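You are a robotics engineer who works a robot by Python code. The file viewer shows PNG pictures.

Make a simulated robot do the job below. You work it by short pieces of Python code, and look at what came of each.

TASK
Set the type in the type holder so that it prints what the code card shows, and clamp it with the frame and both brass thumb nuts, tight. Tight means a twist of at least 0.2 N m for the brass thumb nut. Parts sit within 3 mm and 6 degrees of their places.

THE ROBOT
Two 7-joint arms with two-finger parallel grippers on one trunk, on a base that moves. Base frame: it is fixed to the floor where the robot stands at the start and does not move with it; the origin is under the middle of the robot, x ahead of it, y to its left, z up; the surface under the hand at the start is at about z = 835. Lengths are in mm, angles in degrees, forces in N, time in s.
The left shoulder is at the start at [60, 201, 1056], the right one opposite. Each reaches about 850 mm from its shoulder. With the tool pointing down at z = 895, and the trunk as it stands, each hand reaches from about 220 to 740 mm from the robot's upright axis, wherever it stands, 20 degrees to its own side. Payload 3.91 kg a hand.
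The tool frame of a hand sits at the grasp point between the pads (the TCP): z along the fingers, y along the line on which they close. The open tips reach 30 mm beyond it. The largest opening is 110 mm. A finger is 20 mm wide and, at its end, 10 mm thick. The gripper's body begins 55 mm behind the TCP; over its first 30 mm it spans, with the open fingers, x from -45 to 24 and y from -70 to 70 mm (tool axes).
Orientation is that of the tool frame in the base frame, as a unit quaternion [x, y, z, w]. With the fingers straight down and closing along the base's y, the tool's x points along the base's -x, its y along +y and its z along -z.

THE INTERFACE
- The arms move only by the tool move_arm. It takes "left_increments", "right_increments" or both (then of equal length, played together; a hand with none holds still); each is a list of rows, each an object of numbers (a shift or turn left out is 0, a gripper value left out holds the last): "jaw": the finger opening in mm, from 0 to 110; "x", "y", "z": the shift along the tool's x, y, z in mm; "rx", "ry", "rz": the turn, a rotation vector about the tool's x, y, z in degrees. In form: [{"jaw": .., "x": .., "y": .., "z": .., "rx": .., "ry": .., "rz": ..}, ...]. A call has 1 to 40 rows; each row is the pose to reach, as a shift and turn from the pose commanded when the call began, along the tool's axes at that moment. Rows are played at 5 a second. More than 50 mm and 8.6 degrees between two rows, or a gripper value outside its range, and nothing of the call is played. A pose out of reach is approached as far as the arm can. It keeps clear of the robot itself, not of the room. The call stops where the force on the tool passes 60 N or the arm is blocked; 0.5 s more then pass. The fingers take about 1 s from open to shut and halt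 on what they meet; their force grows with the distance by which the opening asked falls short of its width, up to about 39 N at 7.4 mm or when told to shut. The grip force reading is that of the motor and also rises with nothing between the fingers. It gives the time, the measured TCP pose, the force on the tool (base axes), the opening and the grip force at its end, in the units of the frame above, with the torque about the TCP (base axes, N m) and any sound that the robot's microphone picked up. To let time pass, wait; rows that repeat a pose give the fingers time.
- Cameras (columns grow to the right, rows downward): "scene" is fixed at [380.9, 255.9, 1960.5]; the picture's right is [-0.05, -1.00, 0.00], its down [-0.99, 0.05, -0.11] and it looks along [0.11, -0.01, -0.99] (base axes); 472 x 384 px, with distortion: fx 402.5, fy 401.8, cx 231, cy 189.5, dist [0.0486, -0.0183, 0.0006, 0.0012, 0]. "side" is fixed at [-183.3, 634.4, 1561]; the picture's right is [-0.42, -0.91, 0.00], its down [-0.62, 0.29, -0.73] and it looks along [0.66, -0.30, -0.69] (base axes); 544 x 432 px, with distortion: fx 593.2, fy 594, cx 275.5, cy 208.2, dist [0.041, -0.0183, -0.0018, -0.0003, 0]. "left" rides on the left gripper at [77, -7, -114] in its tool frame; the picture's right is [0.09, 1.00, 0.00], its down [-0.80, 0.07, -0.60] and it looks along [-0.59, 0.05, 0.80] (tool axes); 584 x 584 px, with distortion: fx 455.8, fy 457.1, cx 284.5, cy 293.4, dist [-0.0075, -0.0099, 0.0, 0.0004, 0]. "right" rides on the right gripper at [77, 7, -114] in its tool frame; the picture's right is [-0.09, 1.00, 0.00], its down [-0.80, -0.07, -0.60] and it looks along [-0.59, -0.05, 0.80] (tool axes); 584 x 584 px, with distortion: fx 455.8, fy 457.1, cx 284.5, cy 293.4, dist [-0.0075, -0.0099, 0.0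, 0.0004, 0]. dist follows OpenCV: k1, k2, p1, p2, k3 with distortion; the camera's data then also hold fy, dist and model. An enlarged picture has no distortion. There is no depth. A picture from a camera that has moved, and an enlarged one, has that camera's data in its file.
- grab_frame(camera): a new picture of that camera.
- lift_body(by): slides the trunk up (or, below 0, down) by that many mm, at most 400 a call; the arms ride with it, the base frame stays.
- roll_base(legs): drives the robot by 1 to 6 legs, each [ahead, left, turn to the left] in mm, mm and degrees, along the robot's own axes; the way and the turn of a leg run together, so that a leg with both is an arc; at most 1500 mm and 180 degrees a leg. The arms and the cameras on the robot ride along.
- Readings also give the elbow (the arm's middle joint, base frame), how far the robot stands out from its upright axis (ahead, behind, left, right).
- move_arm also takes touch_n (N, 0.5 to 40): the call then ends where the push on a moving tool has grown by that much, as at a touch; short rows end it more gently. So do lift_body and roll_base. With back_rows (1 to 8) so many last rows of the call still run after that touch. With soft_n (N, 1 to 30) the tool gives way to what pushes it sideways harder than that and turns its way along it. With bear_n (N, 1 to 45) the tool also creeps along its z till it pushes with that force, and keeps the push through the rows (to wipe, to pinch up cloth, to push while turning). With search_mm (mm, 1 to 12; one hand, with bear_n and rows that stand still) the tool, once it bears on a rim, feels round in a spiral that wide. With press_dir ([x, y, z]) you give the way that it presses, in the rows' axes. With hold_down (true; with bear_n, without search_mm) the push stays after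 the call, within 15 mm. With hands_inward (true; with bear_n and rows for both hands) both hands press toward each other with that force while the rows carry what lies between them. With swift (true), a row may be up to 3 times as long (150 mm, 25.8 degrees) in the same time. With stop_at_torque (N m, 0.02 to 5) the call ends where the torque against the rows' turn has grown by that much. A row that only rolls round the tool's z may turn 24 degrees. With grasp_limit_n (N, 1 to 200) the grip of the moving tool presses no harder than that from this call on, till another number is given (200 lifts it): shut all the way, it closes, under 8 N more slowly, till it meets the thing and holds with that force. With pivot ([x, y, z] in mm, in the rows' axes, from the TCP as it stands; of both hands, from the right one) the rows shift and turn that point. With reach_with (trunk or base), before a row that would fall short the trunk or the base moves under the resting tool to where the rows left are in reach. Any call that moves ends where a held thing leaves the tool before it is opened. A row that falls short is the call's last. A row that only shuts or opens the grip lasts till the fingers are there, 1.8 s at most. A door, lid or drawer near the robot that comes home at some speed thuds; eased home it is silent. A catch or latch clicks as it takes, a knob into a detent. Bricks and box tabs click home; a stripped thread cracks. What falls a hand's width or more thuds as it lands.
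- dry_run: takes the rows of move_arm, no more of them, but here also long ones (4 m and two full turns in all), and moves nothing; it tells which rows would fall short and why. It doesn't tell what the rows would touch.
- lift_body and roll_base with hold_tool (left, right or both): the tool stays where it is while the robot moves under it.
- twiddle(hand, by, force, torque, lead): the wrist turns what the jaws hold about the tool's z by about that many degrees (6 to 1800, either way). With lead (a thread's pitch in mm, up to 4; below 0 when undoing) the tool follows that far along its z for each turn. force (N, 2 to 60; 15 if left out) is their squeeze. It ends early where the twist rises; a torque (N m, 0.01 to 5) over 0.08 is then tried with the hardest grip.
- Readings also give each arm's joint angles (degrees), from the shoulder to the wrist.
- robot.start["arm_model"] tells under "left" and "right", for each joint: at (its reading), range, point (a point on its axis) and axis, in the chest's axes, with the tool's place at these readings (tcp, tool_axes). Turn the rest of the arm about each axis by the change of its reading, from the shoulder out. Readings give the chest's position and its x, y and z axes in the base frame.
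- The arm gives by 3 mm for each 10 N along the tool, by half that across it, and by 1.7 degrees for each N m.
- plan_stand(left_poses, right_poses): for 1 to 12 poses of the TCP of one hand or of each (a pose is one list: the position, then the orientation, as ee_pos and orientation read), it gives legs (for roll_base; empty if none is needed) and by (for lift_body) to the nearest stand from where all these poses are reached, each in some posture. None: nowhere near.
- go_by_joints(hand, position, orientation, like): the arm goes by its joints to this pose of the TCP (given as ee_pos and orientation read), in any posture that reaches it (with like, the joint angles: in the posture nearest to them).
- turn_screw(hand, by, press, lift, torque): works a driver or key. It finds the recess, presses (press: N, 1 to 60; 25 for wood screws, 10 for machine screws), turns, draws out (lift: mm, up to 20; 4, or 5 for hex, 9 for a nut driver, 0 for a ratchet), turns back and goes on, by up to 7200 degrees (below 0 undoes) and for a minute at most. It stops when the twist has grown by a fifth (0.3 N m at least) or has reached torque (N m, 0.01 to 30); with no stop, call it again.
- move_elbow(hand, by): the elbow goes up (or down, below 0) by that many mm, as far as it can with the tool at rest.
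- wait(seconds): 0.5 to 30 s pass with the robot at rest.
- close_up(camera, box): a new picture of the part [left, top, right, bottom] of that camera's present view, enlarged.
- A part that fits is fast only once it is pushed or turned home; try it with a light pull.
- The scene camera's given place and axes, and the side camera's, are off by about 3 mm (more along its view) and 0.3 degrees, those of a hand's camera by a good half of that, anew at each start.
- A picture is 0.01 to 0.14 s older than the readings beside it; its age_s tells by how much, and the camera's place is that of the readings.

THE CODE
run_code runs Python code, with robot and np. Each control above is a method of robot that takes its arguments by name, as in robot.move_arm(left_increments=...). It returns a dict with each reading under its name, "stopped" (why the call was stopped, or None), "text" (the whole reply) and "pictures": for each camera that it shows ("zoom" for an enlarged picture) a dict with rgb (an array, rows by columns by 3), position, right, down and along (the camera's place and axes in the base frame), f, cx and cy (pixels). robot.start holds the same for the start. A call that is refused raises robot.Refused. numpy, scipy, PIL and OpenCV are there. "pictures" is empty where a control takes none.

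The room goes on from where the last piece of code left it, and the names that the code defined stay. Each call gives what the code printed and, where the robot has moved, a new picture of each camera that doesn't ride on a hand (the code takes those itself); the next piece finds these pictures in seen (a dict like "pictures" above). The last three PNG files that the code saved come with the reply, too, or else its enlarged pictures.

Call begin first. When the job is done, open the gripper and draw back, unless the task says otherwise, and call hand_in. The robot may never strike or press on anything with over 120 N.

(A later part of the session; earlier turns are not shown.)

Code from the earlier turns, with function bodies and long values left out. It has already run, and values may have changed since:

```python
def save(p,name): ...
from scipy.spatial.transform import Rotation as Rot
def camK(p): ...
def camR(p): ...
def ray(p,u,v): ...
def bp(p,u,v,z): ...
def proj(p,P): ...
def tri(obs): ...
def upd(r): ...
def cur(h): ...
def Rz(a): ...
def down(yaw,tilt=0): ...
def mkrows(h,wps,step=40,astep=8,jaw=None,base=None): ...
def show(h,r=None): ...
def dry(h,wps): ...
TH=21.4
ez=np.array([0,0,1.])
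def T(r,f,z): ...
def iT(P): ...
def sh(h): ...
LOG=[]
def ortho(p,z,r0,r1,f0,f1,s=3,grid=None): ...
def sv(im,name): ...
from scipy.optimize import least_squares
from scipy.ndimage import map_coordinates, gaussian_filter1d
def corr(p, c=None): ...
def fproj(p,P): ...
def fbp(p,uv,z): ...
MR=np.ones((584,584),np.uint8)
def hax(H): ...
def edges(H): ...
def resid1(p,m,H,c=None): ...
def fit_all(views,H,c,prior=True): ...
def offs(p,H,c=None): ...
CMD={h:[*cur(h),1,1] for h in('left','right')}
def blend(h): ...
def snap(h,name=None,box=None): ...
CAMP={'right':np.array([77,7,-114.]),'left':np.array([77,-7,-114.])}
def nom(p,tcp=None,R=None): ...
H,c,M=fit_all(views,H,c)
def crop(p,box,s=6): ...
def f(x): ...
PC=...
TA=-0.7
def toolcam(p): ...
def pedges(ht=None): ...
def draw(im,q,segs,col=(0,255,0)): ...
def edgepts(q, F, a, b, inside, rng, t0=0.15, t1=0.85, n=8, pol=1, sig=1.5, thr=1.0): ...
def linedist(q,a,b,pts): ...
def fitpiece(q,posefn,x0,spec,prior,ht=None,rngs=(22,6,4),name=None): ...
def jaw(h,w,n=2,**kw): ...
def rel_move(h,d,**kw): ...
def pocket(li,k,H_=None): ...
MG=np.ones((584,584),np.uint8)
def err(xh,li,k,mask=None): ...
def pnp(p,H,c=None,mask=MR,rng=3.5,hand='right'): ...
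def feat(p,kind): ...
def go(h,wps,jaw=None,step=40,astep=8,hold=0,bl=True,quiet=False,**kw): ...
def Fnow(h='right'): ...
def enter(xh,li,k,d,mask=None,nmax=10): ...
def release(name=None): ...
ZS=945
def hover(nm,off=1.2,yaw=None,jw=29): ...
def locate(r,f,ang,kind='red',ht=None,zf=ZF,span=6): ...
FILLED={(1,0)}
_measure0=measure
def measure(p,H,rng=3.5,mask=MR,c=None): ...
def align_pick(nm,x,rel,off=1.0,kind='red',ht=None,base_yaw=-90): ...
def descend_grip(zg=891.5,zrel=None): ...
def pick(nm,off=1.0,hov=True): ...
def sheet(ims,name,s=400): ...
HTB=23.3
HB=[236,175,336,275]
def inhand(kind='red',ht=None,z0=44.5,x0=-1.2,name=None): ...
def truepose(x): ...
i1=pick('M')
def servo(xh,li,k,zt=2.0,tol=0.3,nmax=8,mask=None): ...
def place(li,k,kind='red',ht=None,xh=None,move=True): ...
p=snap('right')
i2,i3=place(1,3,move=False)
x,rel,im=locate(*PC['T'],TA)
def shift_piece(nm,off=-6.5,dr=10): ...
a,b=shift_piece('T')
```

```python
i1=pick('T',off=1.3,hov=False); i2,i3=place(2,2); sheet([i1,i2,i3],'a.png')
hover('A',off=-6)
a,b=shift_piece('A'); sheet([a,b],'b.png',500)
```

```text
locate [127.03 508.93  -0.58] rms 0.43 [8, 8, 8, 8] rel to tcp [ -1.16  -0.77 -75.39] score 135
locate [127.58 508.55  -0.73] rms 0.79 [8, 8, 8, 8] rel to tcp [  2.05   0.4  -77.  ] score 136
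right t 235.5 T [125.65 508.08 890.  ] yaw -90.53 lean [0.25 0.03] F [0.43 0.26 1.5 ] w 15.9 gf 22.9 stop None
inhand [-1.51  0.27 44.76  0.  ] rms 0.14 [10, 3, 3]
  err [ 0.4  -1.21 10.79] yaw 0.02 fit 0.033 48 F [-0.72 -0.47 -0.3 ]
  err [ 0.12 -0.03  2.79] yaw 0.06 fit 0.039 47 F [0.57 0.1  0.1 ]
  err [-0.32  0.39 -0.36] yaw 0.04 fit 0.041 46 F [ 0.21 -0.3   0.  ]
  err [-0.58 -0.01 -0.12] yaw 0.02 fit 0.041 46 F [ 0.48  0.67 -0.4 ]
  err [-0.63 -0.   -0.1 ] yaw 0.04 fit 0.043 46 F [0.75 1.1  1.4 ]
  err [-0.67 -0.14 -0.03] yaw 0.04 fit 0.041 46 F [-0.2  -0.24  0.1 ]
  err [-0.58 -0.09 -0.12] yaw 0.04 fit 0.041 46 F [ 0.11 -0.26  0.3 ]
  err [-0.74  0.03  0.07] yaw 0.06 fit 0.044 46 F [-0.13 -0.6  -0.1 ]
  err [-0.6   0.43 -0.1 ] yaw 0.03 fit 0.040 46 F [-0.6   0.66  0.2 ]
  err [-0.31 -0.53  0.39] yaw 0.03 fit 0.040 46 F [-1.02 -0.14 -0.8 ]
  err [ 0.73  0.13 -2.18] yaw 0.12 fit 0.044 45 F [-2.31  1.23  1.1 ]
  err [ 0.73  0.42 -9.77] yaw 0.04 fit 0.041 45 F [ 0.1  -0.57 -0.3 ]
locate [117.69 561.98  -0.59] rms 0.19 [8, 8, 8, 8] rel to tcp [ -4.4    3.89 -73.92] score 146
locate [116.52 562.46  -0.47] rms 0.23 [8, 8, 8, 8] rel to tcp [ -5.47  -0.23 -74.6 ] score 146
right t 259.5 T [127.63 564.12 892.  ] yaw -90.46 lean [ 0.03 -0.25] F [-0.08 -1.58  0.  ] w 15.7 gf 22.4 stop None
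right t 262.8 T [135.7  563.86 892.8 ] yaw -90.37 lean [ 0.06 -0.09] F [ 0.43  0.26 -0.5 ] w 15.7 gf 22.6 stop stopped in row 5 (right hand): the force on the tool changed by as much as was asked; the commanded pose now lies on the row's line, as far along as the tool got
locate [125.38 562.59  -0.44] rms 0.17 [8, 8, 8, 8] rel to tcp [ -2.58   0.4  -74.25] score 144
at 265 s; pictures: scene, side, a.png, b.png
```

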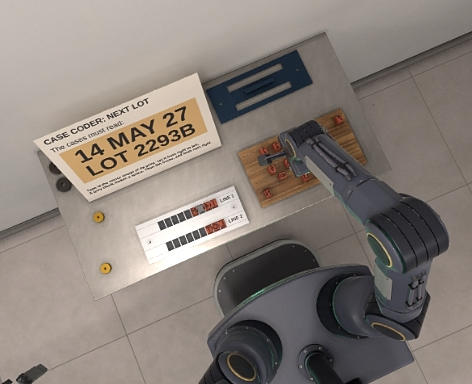

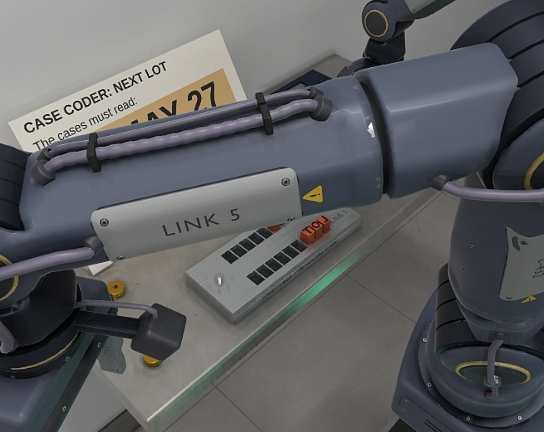

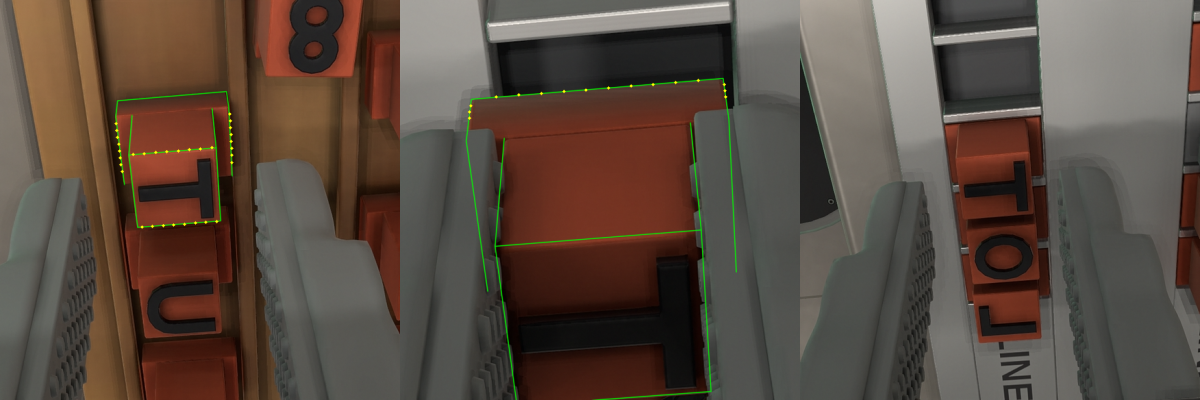

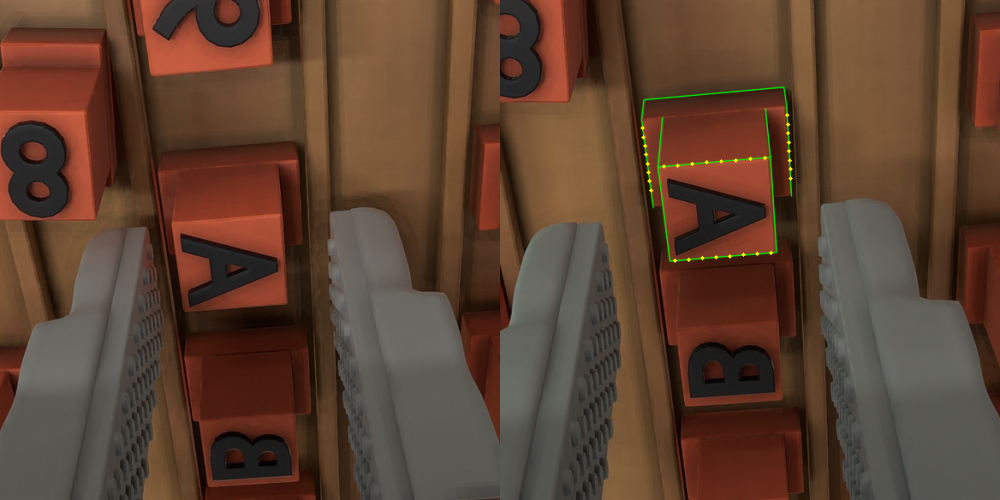

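```python
def truepose(x):
    return np.array([x[0]-0.46*2.5+0.45,x[1]-0.08,x[2]+2.5])
i1=pick('A',off=1.2,hov=False); i2,i3=place(1,4); sheet([i1,i2,i3],'a.png')
def pickblank(nm,off=1.5):
    hover(nm)
    x,rel,im=locate(*PC[nm],TA,kind='grey',ht=HTB); align_pick(nm,x,rel,off)
    x,rel,im=locate(x[0],x[1],x[2],kind='grey',ht=HTB,span=3); align_pick(nm,x,rel,off)
    descend_grip(888.5)
    go('right',[(T(110,508,ZS),down(TH-90))],hold=1)
    xb,im2,z=inhand('grey',HTB,z0=43,x0=-1)
    return xb,im,im2
xb,i1,i2=pickblank('b1'); sheet([i1,i2],'b.png',500)
```

```text
locate [125.38 562.59  -0.44] rms 0.18 [8, 8, 8, 8] rel to tcp [ -2.58   0.4  -74.25] score 143
locate [126.94 562.8   -0.3 ] rms 0.48 [8, 8, 8, 8] rel to tcp [  1.02  -1.04 -75.7 ] score 145
right t 269.1 T [126.37 564.19 890.4 ] yaw -90.62 lean [0.22 0.29] F [ 0.32 -0.02  0.4 ] w 16.2 gf 22.8 stop None
inhand [-2.11  0.31 45.36  0.  ] rms 0.13 [10, 3, 3]
  err [-2.45 -0.49 12.66] yaw 0.18 fit 0.054 85 F [ 1.06  0.23 -1.  ]
  err [0.7  0.8  0.66] yaw 0.15 fit 0.053 85 F [ 0.91 -0.14  1.  ]
  err [0.9  0.71 0.86] yaw 0.18 fit 0.065 84 F [ 0.23 -0.52 -0.3 ]
  err [ 1.11 -0.29  1.86] yaw 0.15 fit 0.062 83 F [ 0.36 -0.46  0.9 ]
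  err [-0.64  1.12  2.77] yaw 0.21 fit 0.052 84 F [-0.31 -0.52 -0.3 ]
  err [ 0.59 -0.09  2.59] yaw 0.16 fit 0.055 84 F [0.7  0.15 0.8 ]
  err [-0.18 -0.04  0.3 ] yaw 0.19 fit 0.055 84 F [-0.17 -0.15 -0.1 ]
  err [-0.24 -0.09 -0.62] yaw 0.18 fit 0.059 84 F [ 0.02  0.32 -0.5 ]
  err [-0.01 -0.09 -1.35] yaw 0.12 fit 0.054 84 F [0.09 2.43 2.1 ]
  err [ 0.34 -0.01 -9.27] yaw 0.18 fit 0.051 83 F [-0.43 -0.26  0.1 ]
locate [229.84 506.64  -0.51] rms 0.34 [8, 8, 8, 8] rel to tcp [ -0.29   2.65 -71.98] score 126
locate [231.03 506.42  -0.64] rms 0.54 [8, 8, 8, 8] rel to tcp [  1.43  -0.15 -73.2 ] score 125
right t 293.4 T [231.64 508.86 886.9 ] yaw -90.46 lean [-0.03 -0.16] F [0.16 1.23 1.  ] w 15.9 gf 22.2 stop None
inhand [-0.57  0.29 41.3   0.  ] rms 0.15 [10, 3, 3]
at 296 s; pictures: scene, side, a.png, b.png
```

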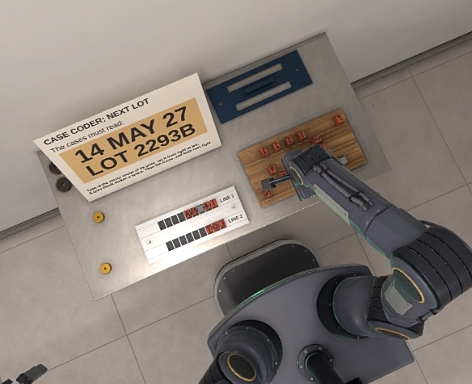

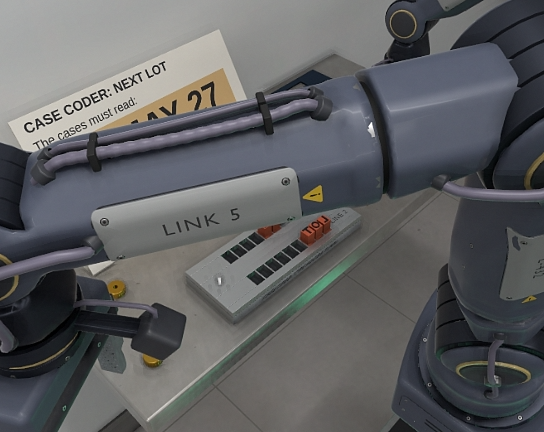

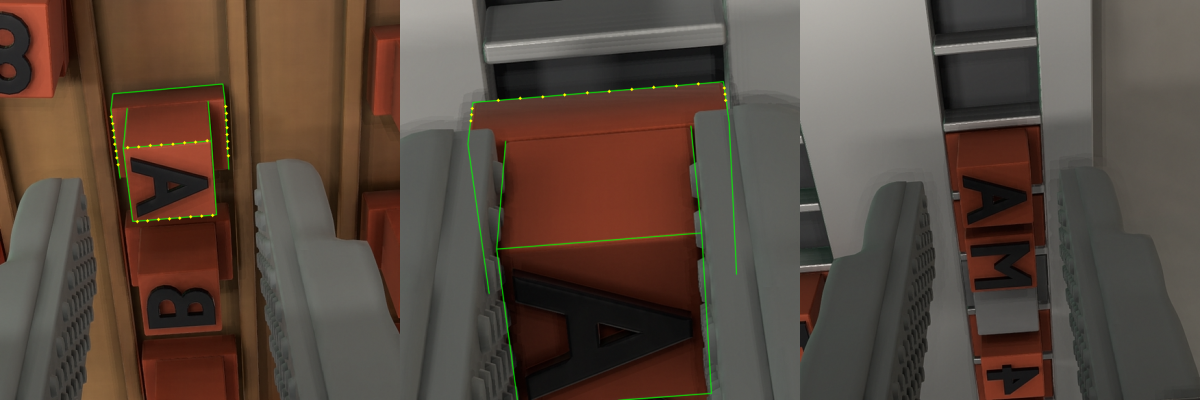

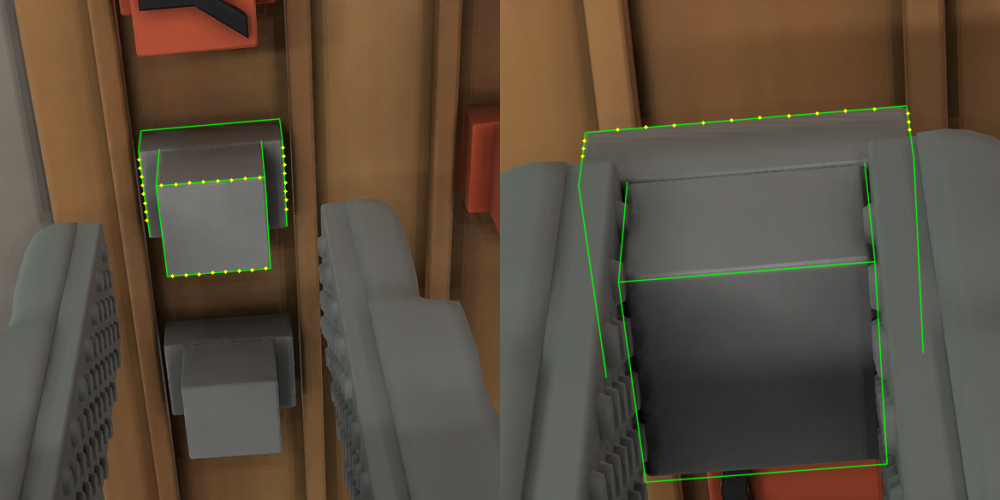

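```python
_,a=place(2,3,xh=truepose(xb))
i1=pick('2a',off=1.3); i2,i3=place(2,4); sheet([a,i1,i2,i3],'a.png',300)
i1=pick('Y',off=1.3); i2,i3=place(1,5); sheet([i1,i2,i3],'b.png',300)
```

```text
err [-0.46  0.77 14.94] yaw 0.06 fit 0.040 48 F [0.27 0.97 0.9 ]
  err [-1.21 -1.13  1.69] yaw 0.06 fit 0.043 46 F [ 0.46  0.36 -0.1 ]
  err [ 0.03 -0.01  1.62] yaw 0.06 fit 0.036 44 F [ 0.67 -0.48 -0.7 ]
  err [-0.39  1.42 -0.11] yaw 0.08 fit 0.042 45 F [ 0.24 -0.2   0.3 ]
  err [0.24 0.71 0.13] yaw 0.08 fit 0.039 44 F [ 0.39 -0.37  0.2 ]
  err [-0.05 -0.48 -0.55] yaw 0.07 fit 0.043 45 F [1.44 0.94 1.1 ]
  err [-0.11 -0.32 -0.34] yaw 0.06 fit 0.042 45 F [-0.67  0.48  0.1 ]
  err [-0.07 -0.65 -0.36] yaw 0.07 fit 0.046 45 F [ 0.12  1.13 -0.1 ]
  err [-0.12 -0.45 -0.54] yaw 0.06 fit 0.045 45 F [-0.8   0.42  0.5 ]
  err [ 0.06  0.59 -3.01] yaw 0.08 fit 0.043 44 F [ 0.49 -1.48 -0.7 ]
  err [ 0.58  0.62 -9.97] yaw 0.09 fit 0.048 44 F [ 0.07 -1.75 -0.4 ]
locate [ 79.7  618.58  -0.44] rms 0.68 [8, 8, 8, 8] rel to tcp [  2.52   1.71 -75.08] score 137
locate [ 79.63 619.45  -0.57] rms 0.13 [8, 8, 8, 8] rel to tcp [  0.02  -0.23 -74.6 ] score 132
right t 318.0 T [ 80.17 619.78 893.3 ] yaw -90.62 lean [ 0.22 -0.13] F [-0.36 -0.93  2.1 ] w 16.0 gf 23.2 stop None
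inhand [-0.37  0.25 46.92  0.  ] rms 0.21 [10, 3, 3]
  err [-2.83 -0.96 11.44] yaw 0.03 fit 0.049 59 F [ 0.52 -0.31 -0.7 ]
  err [ 0.2  -0.01  1.23] yaw 0.13 fit 0.042 53 F [ 0.22  0.56 -0.6 ]
  err [-0.38  0.83 -0.6 ] yaw 0.09 fit 0.043 55 F [ 0.85 -0.01  2.5 ]
  err [-0.52  0.55 -0.46] yaw 0.09 fit 0.051 56 F [1.04 0.45 0.4 ]
  err [-0.12 -0.06 -1.98] yaw 0.07 fit 0.045 55 F [0.01 1.93 0.9 ]
  err [-0.07  0.14 -9.82] yaw 0.10 fit 0.056 54 F [-0.42 -0.8  -0.9 ]
locate [193.54 506.66  -0.58] rms 0.17 [8, 8, 8, 8] rel to tcp [ -1.62   1.47 -71.38] score 136
locate [192.41 507.26  -0.5 ] rms 0.19 [8, 8, 8, 8] rel to tcp [  2.31  -0.4  -73.4 ] score 132
right t 337.6 T [192.29 509.03 892.4 ] yaw -90.62 lean [ 0.03 -0.25] F [ 0.28 -0.65 -0.2 ] w 16.0 gf 22.6 stop None
inhand [-2.08  0.38 46.11  0.  ] rms 0.21 [10, 3, 3]
  err [-0.41 -0.64  9.97] yaw 0.08 fit 0.051 69 F [ 0.28 -0.11 -0.3 ]
  err [-0.63  0.5   1.91] yaw 0.11 fit 0.061 66 F [-0.09 -0.5  -0.1 ]
  err [-0.13 -0.26  2.43] yaw 0.11 fit 0.057 67 F [-0.05 -0.95 -0.2 ]
  err [-0.23  0.53 -2.37] yaw 0.11 fit 0.053 66 F [ 0.36 -1.    0.2 ]
  err [-0.21  0.27 -9.45] yaw 0.10 fit 0.057 65 F [ 0.67  0.06 -0.1 ]
at 350 s; pictures: scene, side, a.png, b.png
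```

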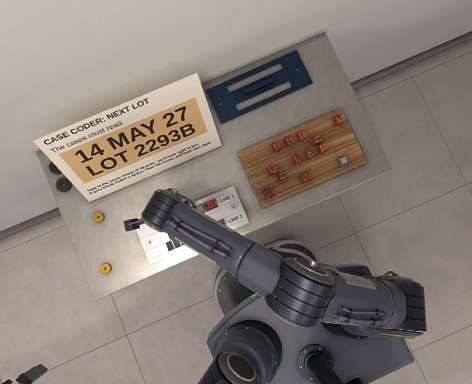

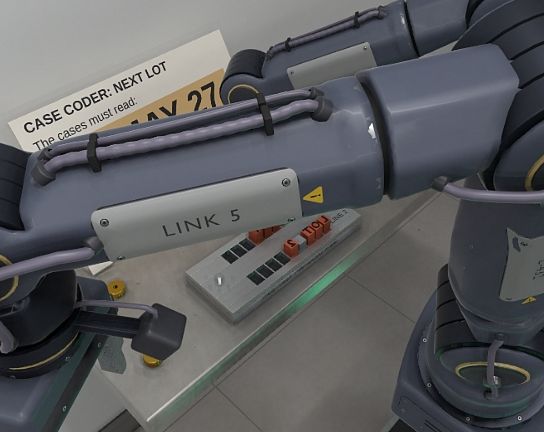

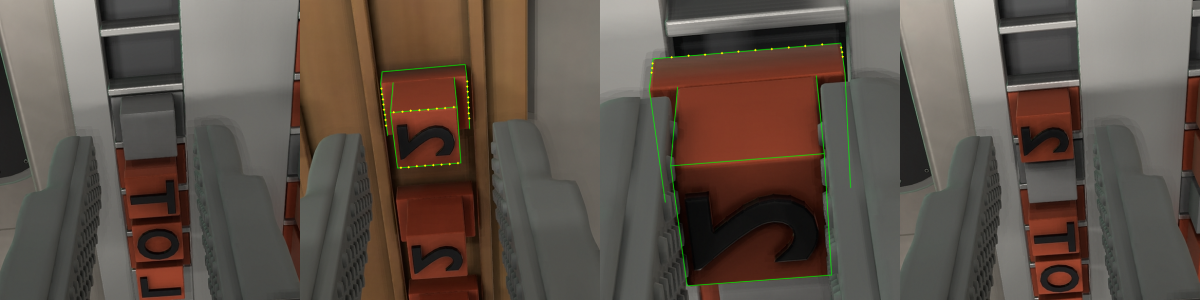

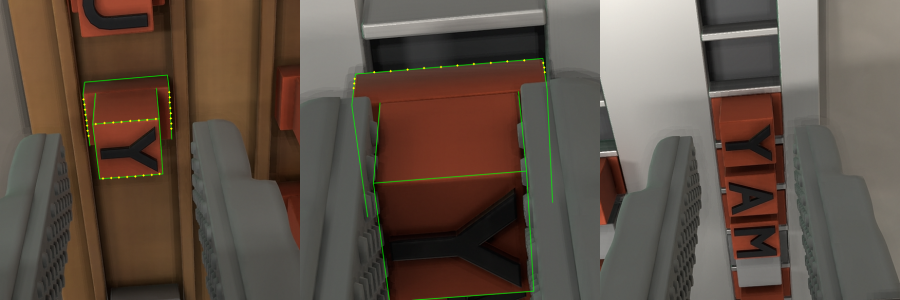

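```python
i1=pick('2b',off=1.5); i2,i3=place(2,5); sheet([i1,i2,i3],'a.png',300)
xb,i1,i2=pickblank('b2'); assert abs(xb[2]-42)<3.5 and abs(xb[1]-.3)<.4 and xb[0]<1.2
_,i3=place(1,6,xh=truepose(xb)); sheet([i1,i2,i3],'b.png',300)
i1=pick('9',off=2.0); i2,i3=place(2,6); sheet([i1,i2,i3],'c.png',300)
```

```text
locate [118.21 618.03  -0.54] rms 0.47 [8, 8, 8, 8] rel to tcp [  2.16   0.46 -74.4 ] score 145
right t 356.0 T [117.84 618.87 893.2 ] yaw -90.53 lean [-0.25 -0.03] F [0.48 0.13 0.7 ] w 16.0 gf 22.6 stop None
inhand [-1.56  0.31 47.3   0.  ] rms 0.23 [10, 3, 3]
  err [-2.27 -0.33  7.86] yaw 0.26 fit 0.039 55 F [-0.33 -0.84  0.4 ]
  err [0.47 0.36 2.92] yaw 0.27 fit 0.042 54 F [ 0.3  -0.33  0.  ]
  err [ 0.52 -0.29 -0.7 ] yaw 0.26 fit 0.039 54 F [1.02 0.68 0.4 ]
  err [-0.19  0.11 -0.11] yaw 0.26 fit 0.042 54 F [-0.21  0.3  -0.1 ]
  err [-0.18 -0.11 -0.86] yaw 0.25 fit 0.038 54 F [-0.55  1.61  1.4 ]
  err [ 0.49  0.06 -4.34] yaw 0.23 fit 0.046 53 F [ 0.41 -0.05  0.7 ]
  err [ 0.5   0.58 -9.92] yaw 0.24 fit 0.043 52 F [ 0.14 -1.02 -0.8 ]
locate [268.25 506.22  -0.62] rms 0.56 [8, 8, 8, 8] rel to tcp [  0.46   2.17 -74.6 ] score 120
locate [268.2  506.9   -0.65] rms 0.51 [8, 8, 8, 8] rel to tcp [  1.88  -0.9  -74.5 ] score 121
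right t 376.1 T [267.85 507.24 888.  ] yaw -91.04 lean [0.25 0.03] F [-0.53 -0.54  0.1 ] w 15.8 gf 22.3 stop None
inhand [-1.42  0.31 43.52 -0.  ] rms 0.12 [10, 3, 3]
  err [-0.37  0.19 12.47] yaw 0.14 fit 0.037 50 F [ 0.39 -0.37  0.4 ]
  err [-0.52 -0.76  2.38] yaw 0.20 fit 0.041 46 F [0.05 0.95 0.5 ]
  err [ 0.21 -0.3   2.22] yaw 0.20 fit 0.040 47 F [-0.37  0.15  0.7 ]
  err [ 0.41  0.53 -0.72] yaw 0.18 fit 0.040 46 F [-0.22 -3.03 -1.9 ]
  err [ 0.41  0.54 -0.64] yaw 0.18 fit 0.049 46 F [-0.32 -1.91 -0.7 ]
  err [-0.13  0.41 -1.74] yaw 0.20 fit 0.040 46 F [0.5  0.45 0.6 ]
  err [-0.14 -0.06 -9.67] yaw 0.14 fit 0.036 45 F [1.96 1.17 0.9 ]
locate [ 79.7  564.25  -0.61] rms 0.20 [8, 8, 8, 8] rel to tcp [  0.92   2.91 -72.52] score 134
locate [ 79.3  564.56  -0.6 ] rms 0.22 [8, 8, 8, 8] rel to tcp [  2.08  -0.62 -73.4 ] score 132
right t 398.3 T [ 78.2  564.59 892.5 ] yaw -90.62 lean [ 0.13 -0.19] F [ 0.77 -1.05  2.2 ] w 16.1 gf 23.3 stop None
inhand [-1.81  0.17 47.07  0.  ] rms 0.31 [10, 3, 3]
  err [-3.28  1.41 10.93] yaw 0.18 fit 0.031 37 F [-0.69  0.7  -0.3 ]
  err [ 0.67 -0.82  3.  ] yaw 0.24 fit 0.039 37 F [-1.13 -0.42  0.1 ]
  err [ 1.03 -0.51  1.21] yaw 0.26 fit 0.042 37 F [ 0.18  0.47 -1.4 ]
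  err [ 0.75 -0.15  1.3 ] yaw 0.24 fit 0.035 37 F [ 0.43  0.26 -1.2 ]
  err [-0.28  0.17  0.69] yaw 0.23 fit 0.032 37 F [ 0.05  0.95 -0.4 ]
  err [ 0.05 -0.03 -2.95] yaw 0.23 fit 0.038 36 F [-0.27  1.5   0.5 ]
  err [ 0.57 -0.09 -9.87] yaw 0.18 fit 0.045 35 F [0.43 2.73 4.2 ]
at 410 s; pictures: scene, side, a.png, b.png, c.png
```

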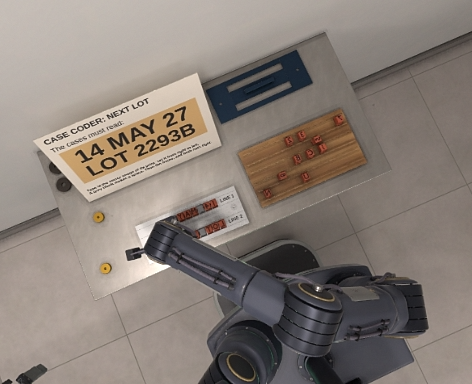

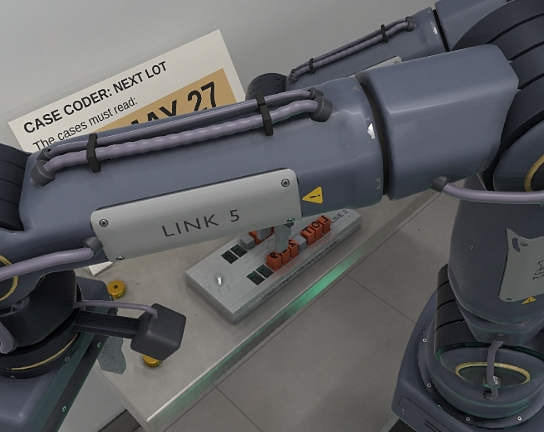

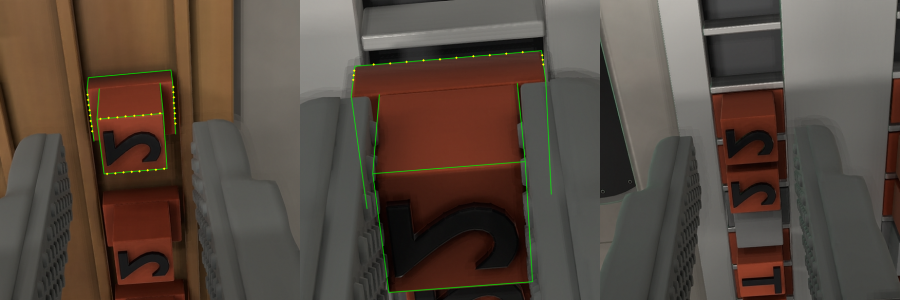

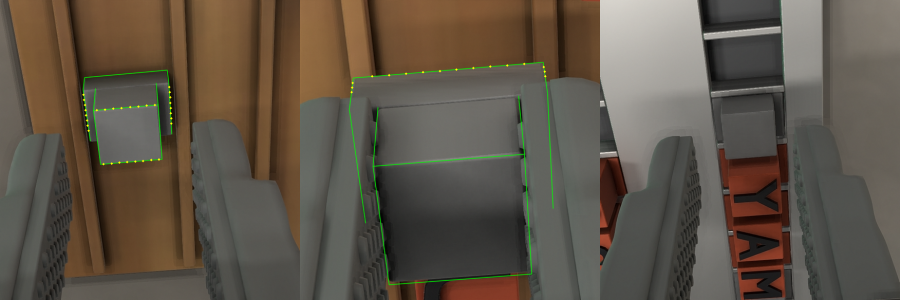

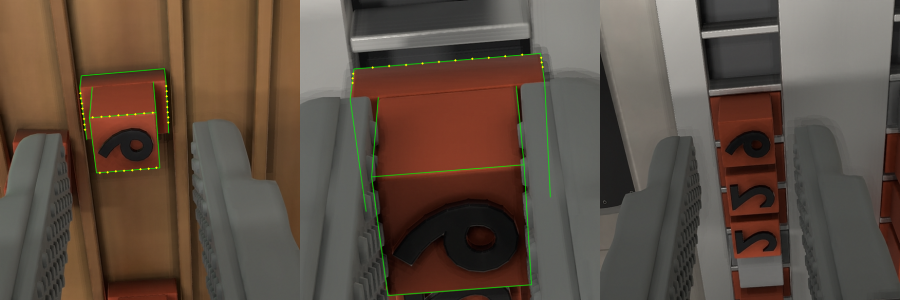

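```python
def seam_meas(q,H,vs,rng,mask):
    o,u,v=hax(H); g=np.log(q['rgb'].astype(float).sum(2)+20); ts=np.arange(-rng,rng+.01,0.1); out=[]
    for i,v0 in enumerate(vs):
        for uu in np.arange(-89,-135,-5.):
            P=o+u*uu+v*(v0+ts[:,None,None])+np.linspace(-2,2,7)[None,:,None]*u
            uv=fproj(q,P)
            if uv.min()<0 or uv.max()>583 or not mask[uv[...,1].astype(int),uv[...,0].astype(int)].all(): continue
            I=map_coordinates(g,[uv[...,1],uv[...,0]],order=1).mean(1); d=gaussian_filter1d(I,3,order=2)*100
            j=d.argmax()
            if j<3 or j>len(ts)-4 or d[j]<0.1: continue
            dj=0.5*(d[j-1]-d[j+1])/(d[j-1]-2*d[j]+d[j+1])
            out.append((i,*fproj(q,o+u*uu+v*(v0+ts[j]+dj*.1)),ts[j]+dj*.1,d[j]))
    return np.array(out).reshape(-1,5)
VS=np.array([1,1,-1,-1])*H[7]/2+np.array([1,-1,1,-1])*H[6]/2; print(VS)
full=[p for p in LOG if p['f']<500 and p.get('hand')=='right']
for p in full[-14:]:
    t,R,e,n=pnp(p,H,mask=MG); m=seam_meas(corr(nom(p,t,R)),H,VS,2,MG)
    print(iT(t),[(int((m[:,0]==i).sum()),float(np.median(m[m[:,0]==i,3]).round(2)),float(np.std(m[m[:,0]==i,3]).round(2))) for i in range(4) if (m[:,0]==i).any()])
save(full[-2],'a.png')
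```

```text
[ 42.5   17.68 -17.68 -42.5 ]
[-220.    546.27  922.35] [(4, -0.09, 0.01), (4, 0.1, 0.0), (5, 0.0, 0.01), (5, 0.19, 0.01)]
[-220.11  545.29  912.08] [(4, -0.1, 0.01), (4, 0.09, 0.0), (5, -0.01, 0.01), (5, 0.17, 0.01)]
[-219.31  545.75  911.95] [(4, -0.09, 0.0), (4, 0.11, 0.0), (5, -0.03, 0.0), (5, 0.13, 0.0)]
[-219.12  546.65  908.94] [(4, -0.08, 0.02), (4, 0.08, 0.0), (5, -0.03, 0.01), (5, 0.15, 0.01)]
[-219.11  546.66  909.03] [(4, -0.08, 0.02), (4, 0.08, 0.0), (5, -0.03, 0.0), (5, 0.15, 0.01)]
[-219.8   546.38  907.98] [(4, -0.11, 0.02), (4, 0.08, 0.0), (5, -0.02, 0.01), (5, 0.17, 0.01)]
[-219.84  545.93  900.03] [(4, -0.09, 0.01), (4, 0.1, 0.01), (5, 0.0, 0.01), (5, 0.18, 0.0)]
[-225.54  487.62  924.42] [(3, -0.29, 0.01), (4, -0.04, 0.02), (4, -0.14, 0.01), (5, 0.13, 0.01)]
[-221.55  485.21  916.49] [(3, -0.27, 0.01), (3, -0.03, 0.02), (4, -0.18, 0.01), (4, 0.1, 0.02)]
[-221.19  485.51  914.7 ] [(3, -0.27, 0.01), (3, -0.03, 0.02), (3, -0.18, 0.01), (4, 0.1, 0.02)]
[-221.48  485.96  914.8 ] [(3, -0.28, 0.0), (3, -0.02, 0.02), (4, -0.15, 0.0), (4, 0.12, 0.01)]
[-222.55  486.32  914.18] [(3, -0.29, 0.01), (3, -0.04, 0.01), (4, -0.14, 0.0), (4, 0.12, 0.01)]
[-222.2   485.95  910.54] [(3, -0.28, 0.01), (3, -0.04, 0.02), (4, -0.18, 0.01), (4, 0.11, 0.01)]
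[-221.68  485.94  903.62] [(3, -0.32, 0.02), (3, -0.03, 0.02), (4, -0.14, 0.01), (4, 0.14, 0.01)]
at 410 s; pictures: a.png
```

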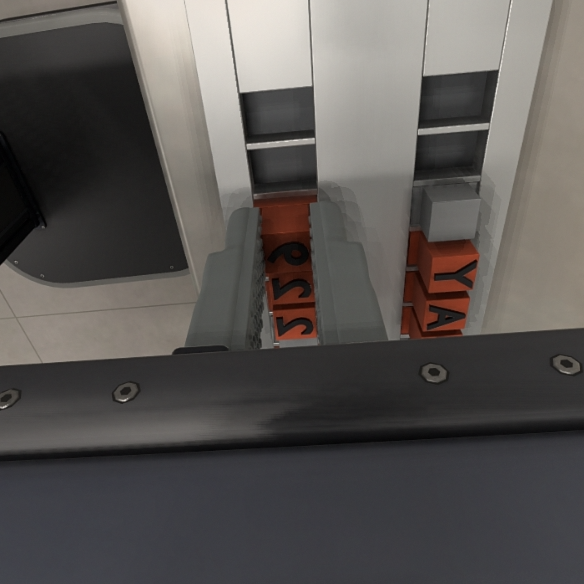

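```python
def measure(p,H,rng=3.5,mask=MR,c=None):
    q=dict(p); q['rgb']=p['rgb'][...,[1,1,1]]
    m=_measure0(q,H,rng,mask,c)
    if len(m)==0: return np.zeros((0,3))
    E=edges(H); idx=m[:,0].astype(int)
    keep=[(((i//10)//9)+1,(i//10)%9) not in FILLED or ((i//10)%9==8 and E[i,2]==-1) for i in idx]
    return m[keep]
def pnp(p,H,c=None,mask=MR,rng=3.5,hand='right'):
    tcp=0.25*p['tcp']+0.75*(np.array(p['position'])-p['R'].apply(CAMP[hand])); R=p['R']
    vs=VS+(np.array([-.09,.09,-.02,.16]) if iT(tcp)[1]>515 else np.array([-.28,-.03,-.16,.11]))
    o,u,v=hax(H)
    for it in range(3):
        rg=rng if it==0 else 1.5
        m=measure(nom(p,tcp,R),H,rg,mask=mask,c=c); ms=seam_meas(corr(nom(p,tcp,R)),H,vs,rg,mask)
        def f(x):
            Rn=Rot.from_rotvec(np.radians(x[3:]))*R; q=nom(p,tcp+x[:3],Rn)
            rs=((fbp(corr(q),ms[:,1:3],H[2])-o)@v-vs[ms[:,0].astype(int)]) if len(ms) else []
            return np.r_[resid1(q,m,H,c),rs,np.degrees((Rn*p['R'].inv()).as_rotvec())*0.2]
        s=least_squares(f,np.zeros(6),loss='soft_l1',f_scale=0.1)
        tcp=tcp+s.x[:3];R=Rot.from_rotvec(np.radians(s.x[3:]))*R
    assert (edges(H)[m[:,0].astype(int),2]!=0).sum()>=2
    return tcp,R,np.median(np.abs(s.fun)),len(m)+len(ms)
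F0=set(FILLED)
for p in full[-5:-1]:
    FILLED=set(F0); a=pnp(p,H,mask=MG)
    FILLED=F0|{(1,7),(1,8),(2,7),(2,8)}; b=pnp(p,H,mask=MG)
    print(iT(a[0]+a[1].apply([0,0,47])),iT(b[0]+b[1].apply([0,0,47])),a[2:],b[2:])
FILLED=set(F0)
i1=pick('2c',off=1.5); i2,i3=place(1,7); sheet([i1,i2,i3],'a.png',300)
i1=pick('3',off=1.5); i2,i3=place(2,7); sheet([i1,i2,i3],'b.png',300)
```

```text
[-220.91  485.64  867.74] [-220.86  485.68  867.45] (np.float64(0.03239967469887439), 51) (np.float64(0.009484918512868035), 20)
[-221.17  486.02  867.79] [-221.13  486.05  867.53] (np.float64(0.03130249141077357), 51) (np.float64(0.010197891119716473), 20)
[-222.2   486.34  867.16] [-222.15  486.38  866.86] (np.float64(0.02368447653827843), 51) (np.float64(0.007955092652395024), 20)
[-221.89  486.12  863.56] [-221.87  486.15  863.28] (np.float64(0.03106140571888716), 50) (np.float64(0.013236202115848528), 20)
locate [155.89 619.3   -0.57] rms 0.18 [8, 8, 8, 8] rel to tcp [ -0.65   0.34 -73.19] score 135
locate [155.84 618.4   -0.62] rms 0.14 [8, 8, 8, 8] rel to tcp [  3.16  -0.18 -73.  ] score 138
right t 417.5 T [155.29 616.87 891.8 ] yaw -90.37 lean [ 0.16 -0.03] F [ 0.3   0.21 -0.1 ] w 15.9 gf 22.6 stop None
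inhand [-1.97  0.37 45.22  0.  ] rms 0.16 [10, 3, 3]
  err [-2.    0.42 13.16] yaw 0.12 fit 0.015 62 F [-0.89 -0.08 -0.5 ]
  err [0.17 0.45 2.84] yaw 0.14 fit 0.018 61 F [0.03 0.63 0.3 ]
  err [ 0.42 -0.09 -0.47] yaw 0.12 fit 0.016 60 F [-0.92  1.76  0.1 ]
  err [ 0.45 -0.11 -0.5 ] yaw 0.13 fit 0.014 60 F [-0.85  1.41 -1.5 ]
  err [ 0.46 -0.11 -1.04] yaw 0.10 fit 0.013 60 F [-0.89  2.93  0.  ]
  err [ 0.46 -0.11 -1.02] yaw 0.10 fit 0.015 60 F [-2.    1.75  0.4 ]
  err [ 0.13 -0.06 -2.73] yaw 0.12 fit 0.012 60 F [ 0.85  1.06 -0.1 ]
  err [-0.06 -0.01 -9.57] yaw 0.14 fit 0.021 59 F [1.01 1.75 0.4 ]
locate [194.14 615.97  -0.42] rms 0.91 [8, 8, 8, 8] rel to tcp [ -1.17   6.25 -75.28] score 146
locate [193.23 618.13  -0.5 ] rms 0.17 [8, 8, 8, 8] rel to tcp [  1.11  -1.74 -72.9 ] score 146
right t 439.1 T [192.45 619.6  892.2 ] yaw -90.78 lean [ 0.16 -0.03] F [-0.36 -1.47 -0.1 ] w 16.0 gf 21.9 stop None
inhand [-4.08  0.21 46.44 -0.  ] rms 0.23 [10, 2, 2]
  err [-1.42 -2.03  8.97] yaw 0.04 fit 0.021 49 F [-0.55 -0.32 -0.1 ]
  err [0.96 0.08 3.63] yaw 0.09 fit 0.016 47 F [-0.33 -0.3   1.3 ]
  err [0.77 0.73 1.68] yaw 0.08 fit 0.022 46 F [0.46 0.36 1.4 ]
  err [0.54 0.5  1.45] yaw 0.07 fit 0.017 46 F [-0.82  0.11  0.2 ]
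  err [-0.26 -0.34  0.81] yaw 0.08 fit 0.023 46 F [-0.02 -0.32  0.3 ]
  err [-0.52  0.4  -0.39] yaw 0.06 fit 0.018 47 F [ 1.19 -0.25  1.9 ]
  err [-0.5   1.07 -0.3 ] yaw 0.05 fit 0.019 47 F [-0.07 -0.19  1.7 ]
  err [-0.54  0.98 -0.43] yaw 0.03 fit 0.017 47 F [0.37 0.39 2.8 ]
  err [-0.05 -0.06 -3.52] yaw 0.09 fit 0.016 46 F [0.43 0.26 0.3 ]
  err [-0.03  0.28 -9.82] yaw 0.08 fit 0.017 47 F [-0.21  2.77  2.5 ]
at 454 s; pictures: scene, side, a.png, b.png
```

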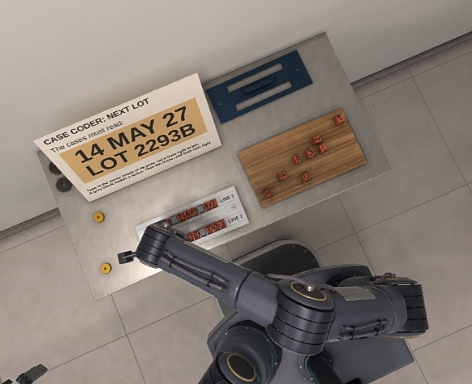

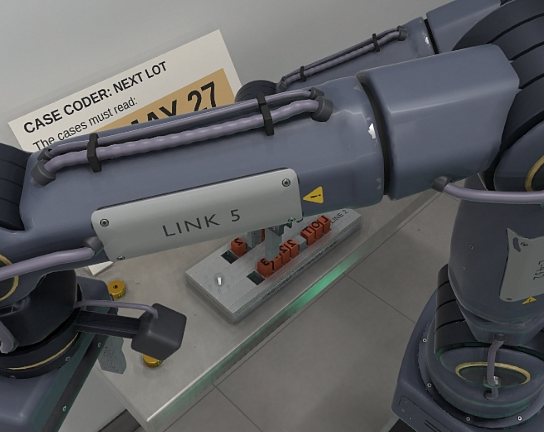

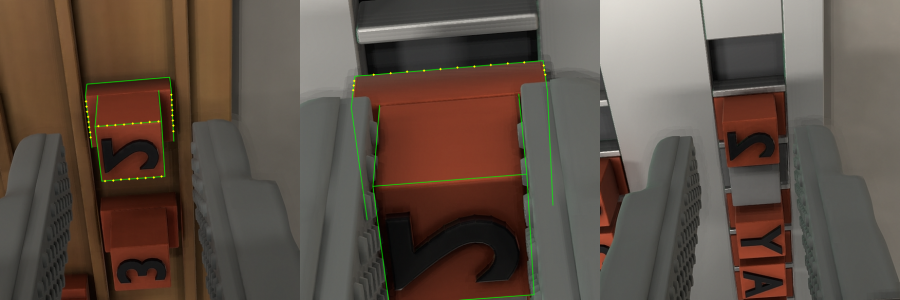

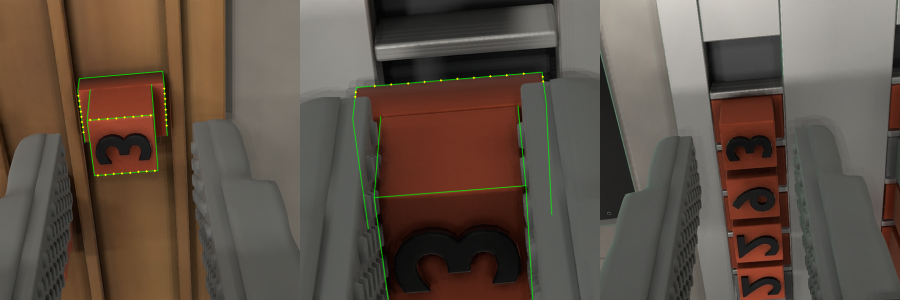

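```python
i1=pick('7',off=1.5); i2,i3=place(1,8); sheet([i1,i2,i3],'a.png',300)
i1=pick('B',off=1.5); i2,i3=place(2,8); sheet([i1,i2,i3],'b.png',300)
```

```text
locate [307.72 616.14  -0.57] rms 0.39 [8, 8, 8, 8] rel to tcp [  1.2    1.4  -71.69] score 141
right t 461.3 T [306.45 616.7  891.  ] yaw -90.53 lean [0. 0.] F [ 0.97 -0.27  0.1 ] w 16.2 gf 22.6 stop None
inhand [-5.69  1.66 50.57  0.  ] rms 0.62 [10, 1, 2]
Traceback (most recent call last):
  File "code49", line 2, in <module>
    i1=pick('7',off=1.5); i2,i3=place(1,8); sheet([i1,i2,i3],'a.png',300)
                                ~~~~~^^^^^
  File "code40", line 20, in place
    assert abs(x[2]-44.8)<3.5 and abs(x[1]-0.3)<0.6 and x[0]<1.2
           ^^^^^^^^^^^^^^^^^^^^^^^^^^^^^^^^^^^^^^^^^^^^^^^^^^^^^
AssertionError
at 467 s; pictures: scene, side, 774_zoom.png, 781_zoom.png
```

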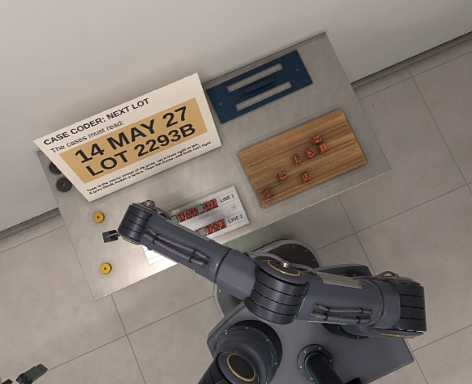

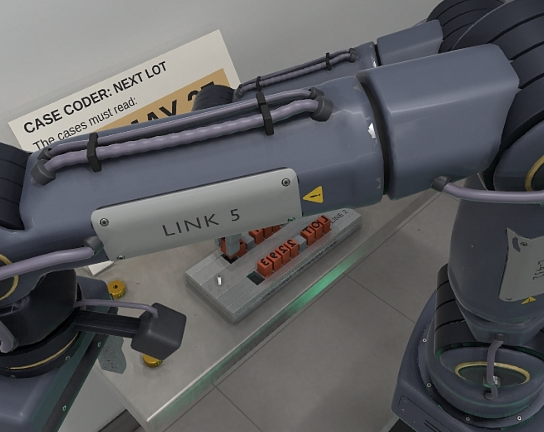

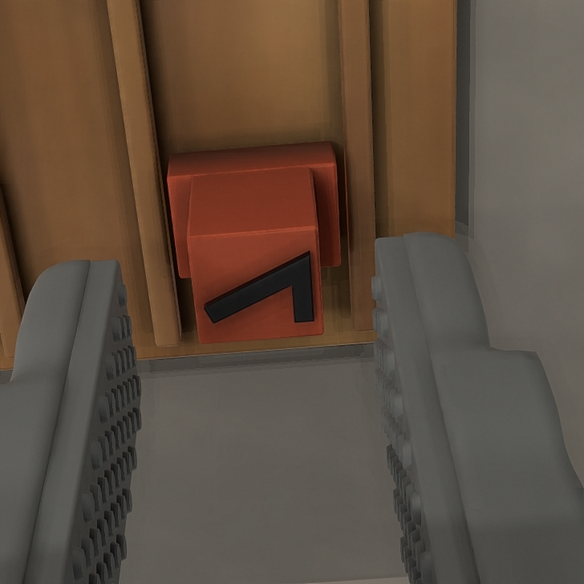

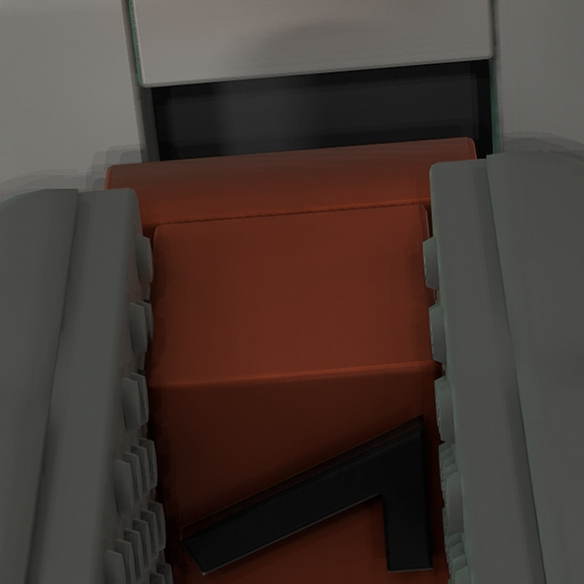

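```python
def inhand(kind='red',ht=None,z0=45,x0=-1.2,name=None,t1=.45):
    z=snap('right',None,HB); q=toolcam(z)
    def pf(x):
        return np.array(x[:3]),np.diag([-1,1,-1.])
    x,e,n,im=fitpiece(q,pf,[x0,0.3,z0,0],[('sole',kind,dict(t0=.1,t1=.9,n=10))],[3,.01,.01,.01],ht,rngs=(50,14))
    if x[0]<-2.2: t1=.25
    spec=[('sole',kind,dict(t0=.1,t1=.9,n=10)),('fl',kind,dict(t0=.1,t1=t1,n=3)),('fr',kind,dict(t0=.1,t1=t1,n=3))]
    x,e,n,im=fitpiece(q,pf,x,spec,[3,1,1.5,.01],ht,rngs=(9,7,6),name=name)
    print('inhand',x,'rms %.2f'%e,n); assert n[0]>=8
    return x,im,z
i2,i3=place(1,8,move=False); sheet([i1,i2,i3],'a.png',300)
i1=pick('B',off=1.5); i2,i3=place(2,8); sheet([i1,i2,i3],'b.png',300)
```

```text
inhand [-2.89  0.29 44.55  0.  ] rms 0.24 [10, 3, 3]
  err [-0.73 -1.67 12.17] yaw 0.02 fit 0.013 50 F [ 0.16  0.69 -0.8 ]
  err [-0.54  0.52  0.27] yaw 0.06 fit 0.009 47 F [-0.41  0.05  0.1 ]
  err [0.35 0.58 2.2 ] yaw 0.07 fit 0.009 48 F [-1.45 -0.4  -0.4 ]
  err [0.31 0.64 2.52] yaw 0.07 fit 0.011 48 F [-0.02  0.22  0.5 ]
  err [0.76 0.01 3.25] yaw 0.04 fit 0.012 48 F [0.  0.  0.5]
  err [-0.21  0.28  2.08] yaw 0.06 fit 0.009 48 F [ 0.11 -0.26 -1.  ]
  err [-0.3   0.33 -0.49] yaw 0.05 fit 0.011 47 F [ 0.02 -0.22  0.2 ]
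  err [ 0.43 -0.35 -0.34] yaw 0.05 fit 0.014 48 F [-0.62  0.35  0.8 ]
  err [-0.17 -0.02 -1.13] yaw 0.10 fit 0.012 47 F [ 1.2  0.6 -0.9]
  err [-0.19 -0.02 -1.95] yaw 0.12 fit 0.010 47 F [ 0.96  0.27 -1.3 ]
  err [-0.04  0.01 -9.26] yaw 0.10 fit 0.012 46 F [-0.79  1.81  1.4 ]
locate [155.95 562.73  -0.51] rms 0.61 [8, 8, 8, 8] rel to tcp [  1.6    1.95 -75.09] score 134
locate [155.37 563.11  -0.51] rms 0.56 [8, 8, 8, 8] rel to tcp [  1.87   0.51 -75.8 ] score 141
right t 485.8 T [154.54 565.07 893.3 ] yaw -90.62 lean [ 0.19 -0.29] F [ 0.59 -1.52  0.4 ] w 15.7 gf 23.1 stop None
inhand [-1.98  0.16 46.43  0.  ] rms 0.22 [10, 3, 3]
  err [ 0.41 -1.12  8.92] yaw -0.23 fit 0.021 43 F [0.17 0.15 0.  ]
  err [-0.61  0.05  3.08] yaw -0.19 fit 0.012 41 F [ 0.32 -0.55 -0.7 ]
  err [-0.45  0.46  1.69] yaw -0.19 fit 0.014 41 F [0.48 0.67 0.6 ]
  err [-1.1   1.25 -0.31] yaw -0.18 fit 0.013 41 F [0.62 1.04 0.4 ]
  err [ 0.67 -1.2  -0.39] yaw -0.19 fit 0.014 41 F [ 0.57  0.64 -0.9 ]
  err [ 0.25 -0.61 -0.87] yaw -0.18 fit 0.016 41 F [-0.19  0.61  0.3 ]
  err [ 0.07 -0.09 -4.18] yaw -0.16 fit 0.021 41 F [ 1.07  0.55 -1.8 ]
  err [ 0.38 -0.1  -9.41] yaw -0.16 fit 0.014 40 F [-0.04  2.38  0.8 ]
at 499 s; pictures: scene, side, a.png, b.png
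```

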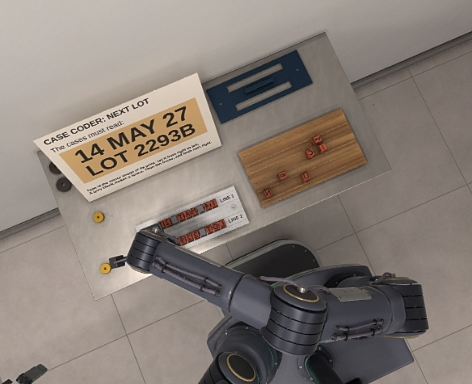

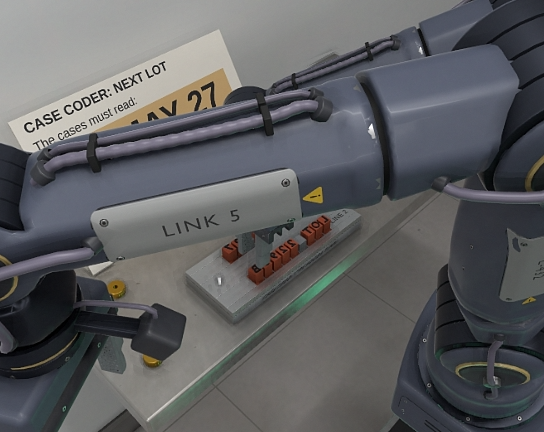

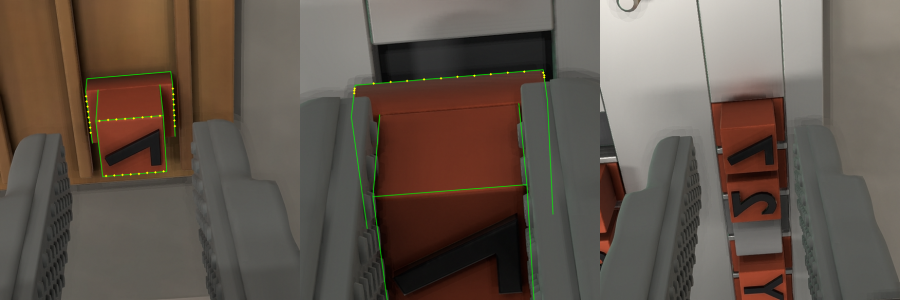

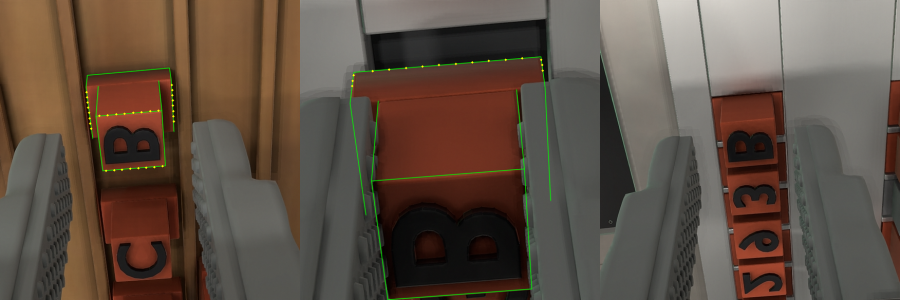

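```python
go('right',[(T(-240,500,1000),None),(T(-180,500,1020),down(TH))],jaw=110,hold=2)
pv=snap('right'); zv=snap('right',None,[110,0,470,360])
im=ortho(corr(zv),883,-330,-30,450,580,4)
sv(np.vstack([im,im[:,::-1]]),'a.png')
go('right',[(T(150,600,1020),down(TH)),(T(150,740,1000),None)],hold=2); sh('right')
pf1=snap('right','b.png')
sv(ortho(corr(pf1),841,-10,320,730,880,3,20),'c.png')
```

```text
right t 505.9 T [151.9  739.24 999.8 ] yaw -0.08 lean [-0.02 -0.11] F [-0.09  0.04  0.1 ] w 109.9 gf 0.1 stop None
at 506 s; pictures: scene, side, a.png, b.png, c.png
```

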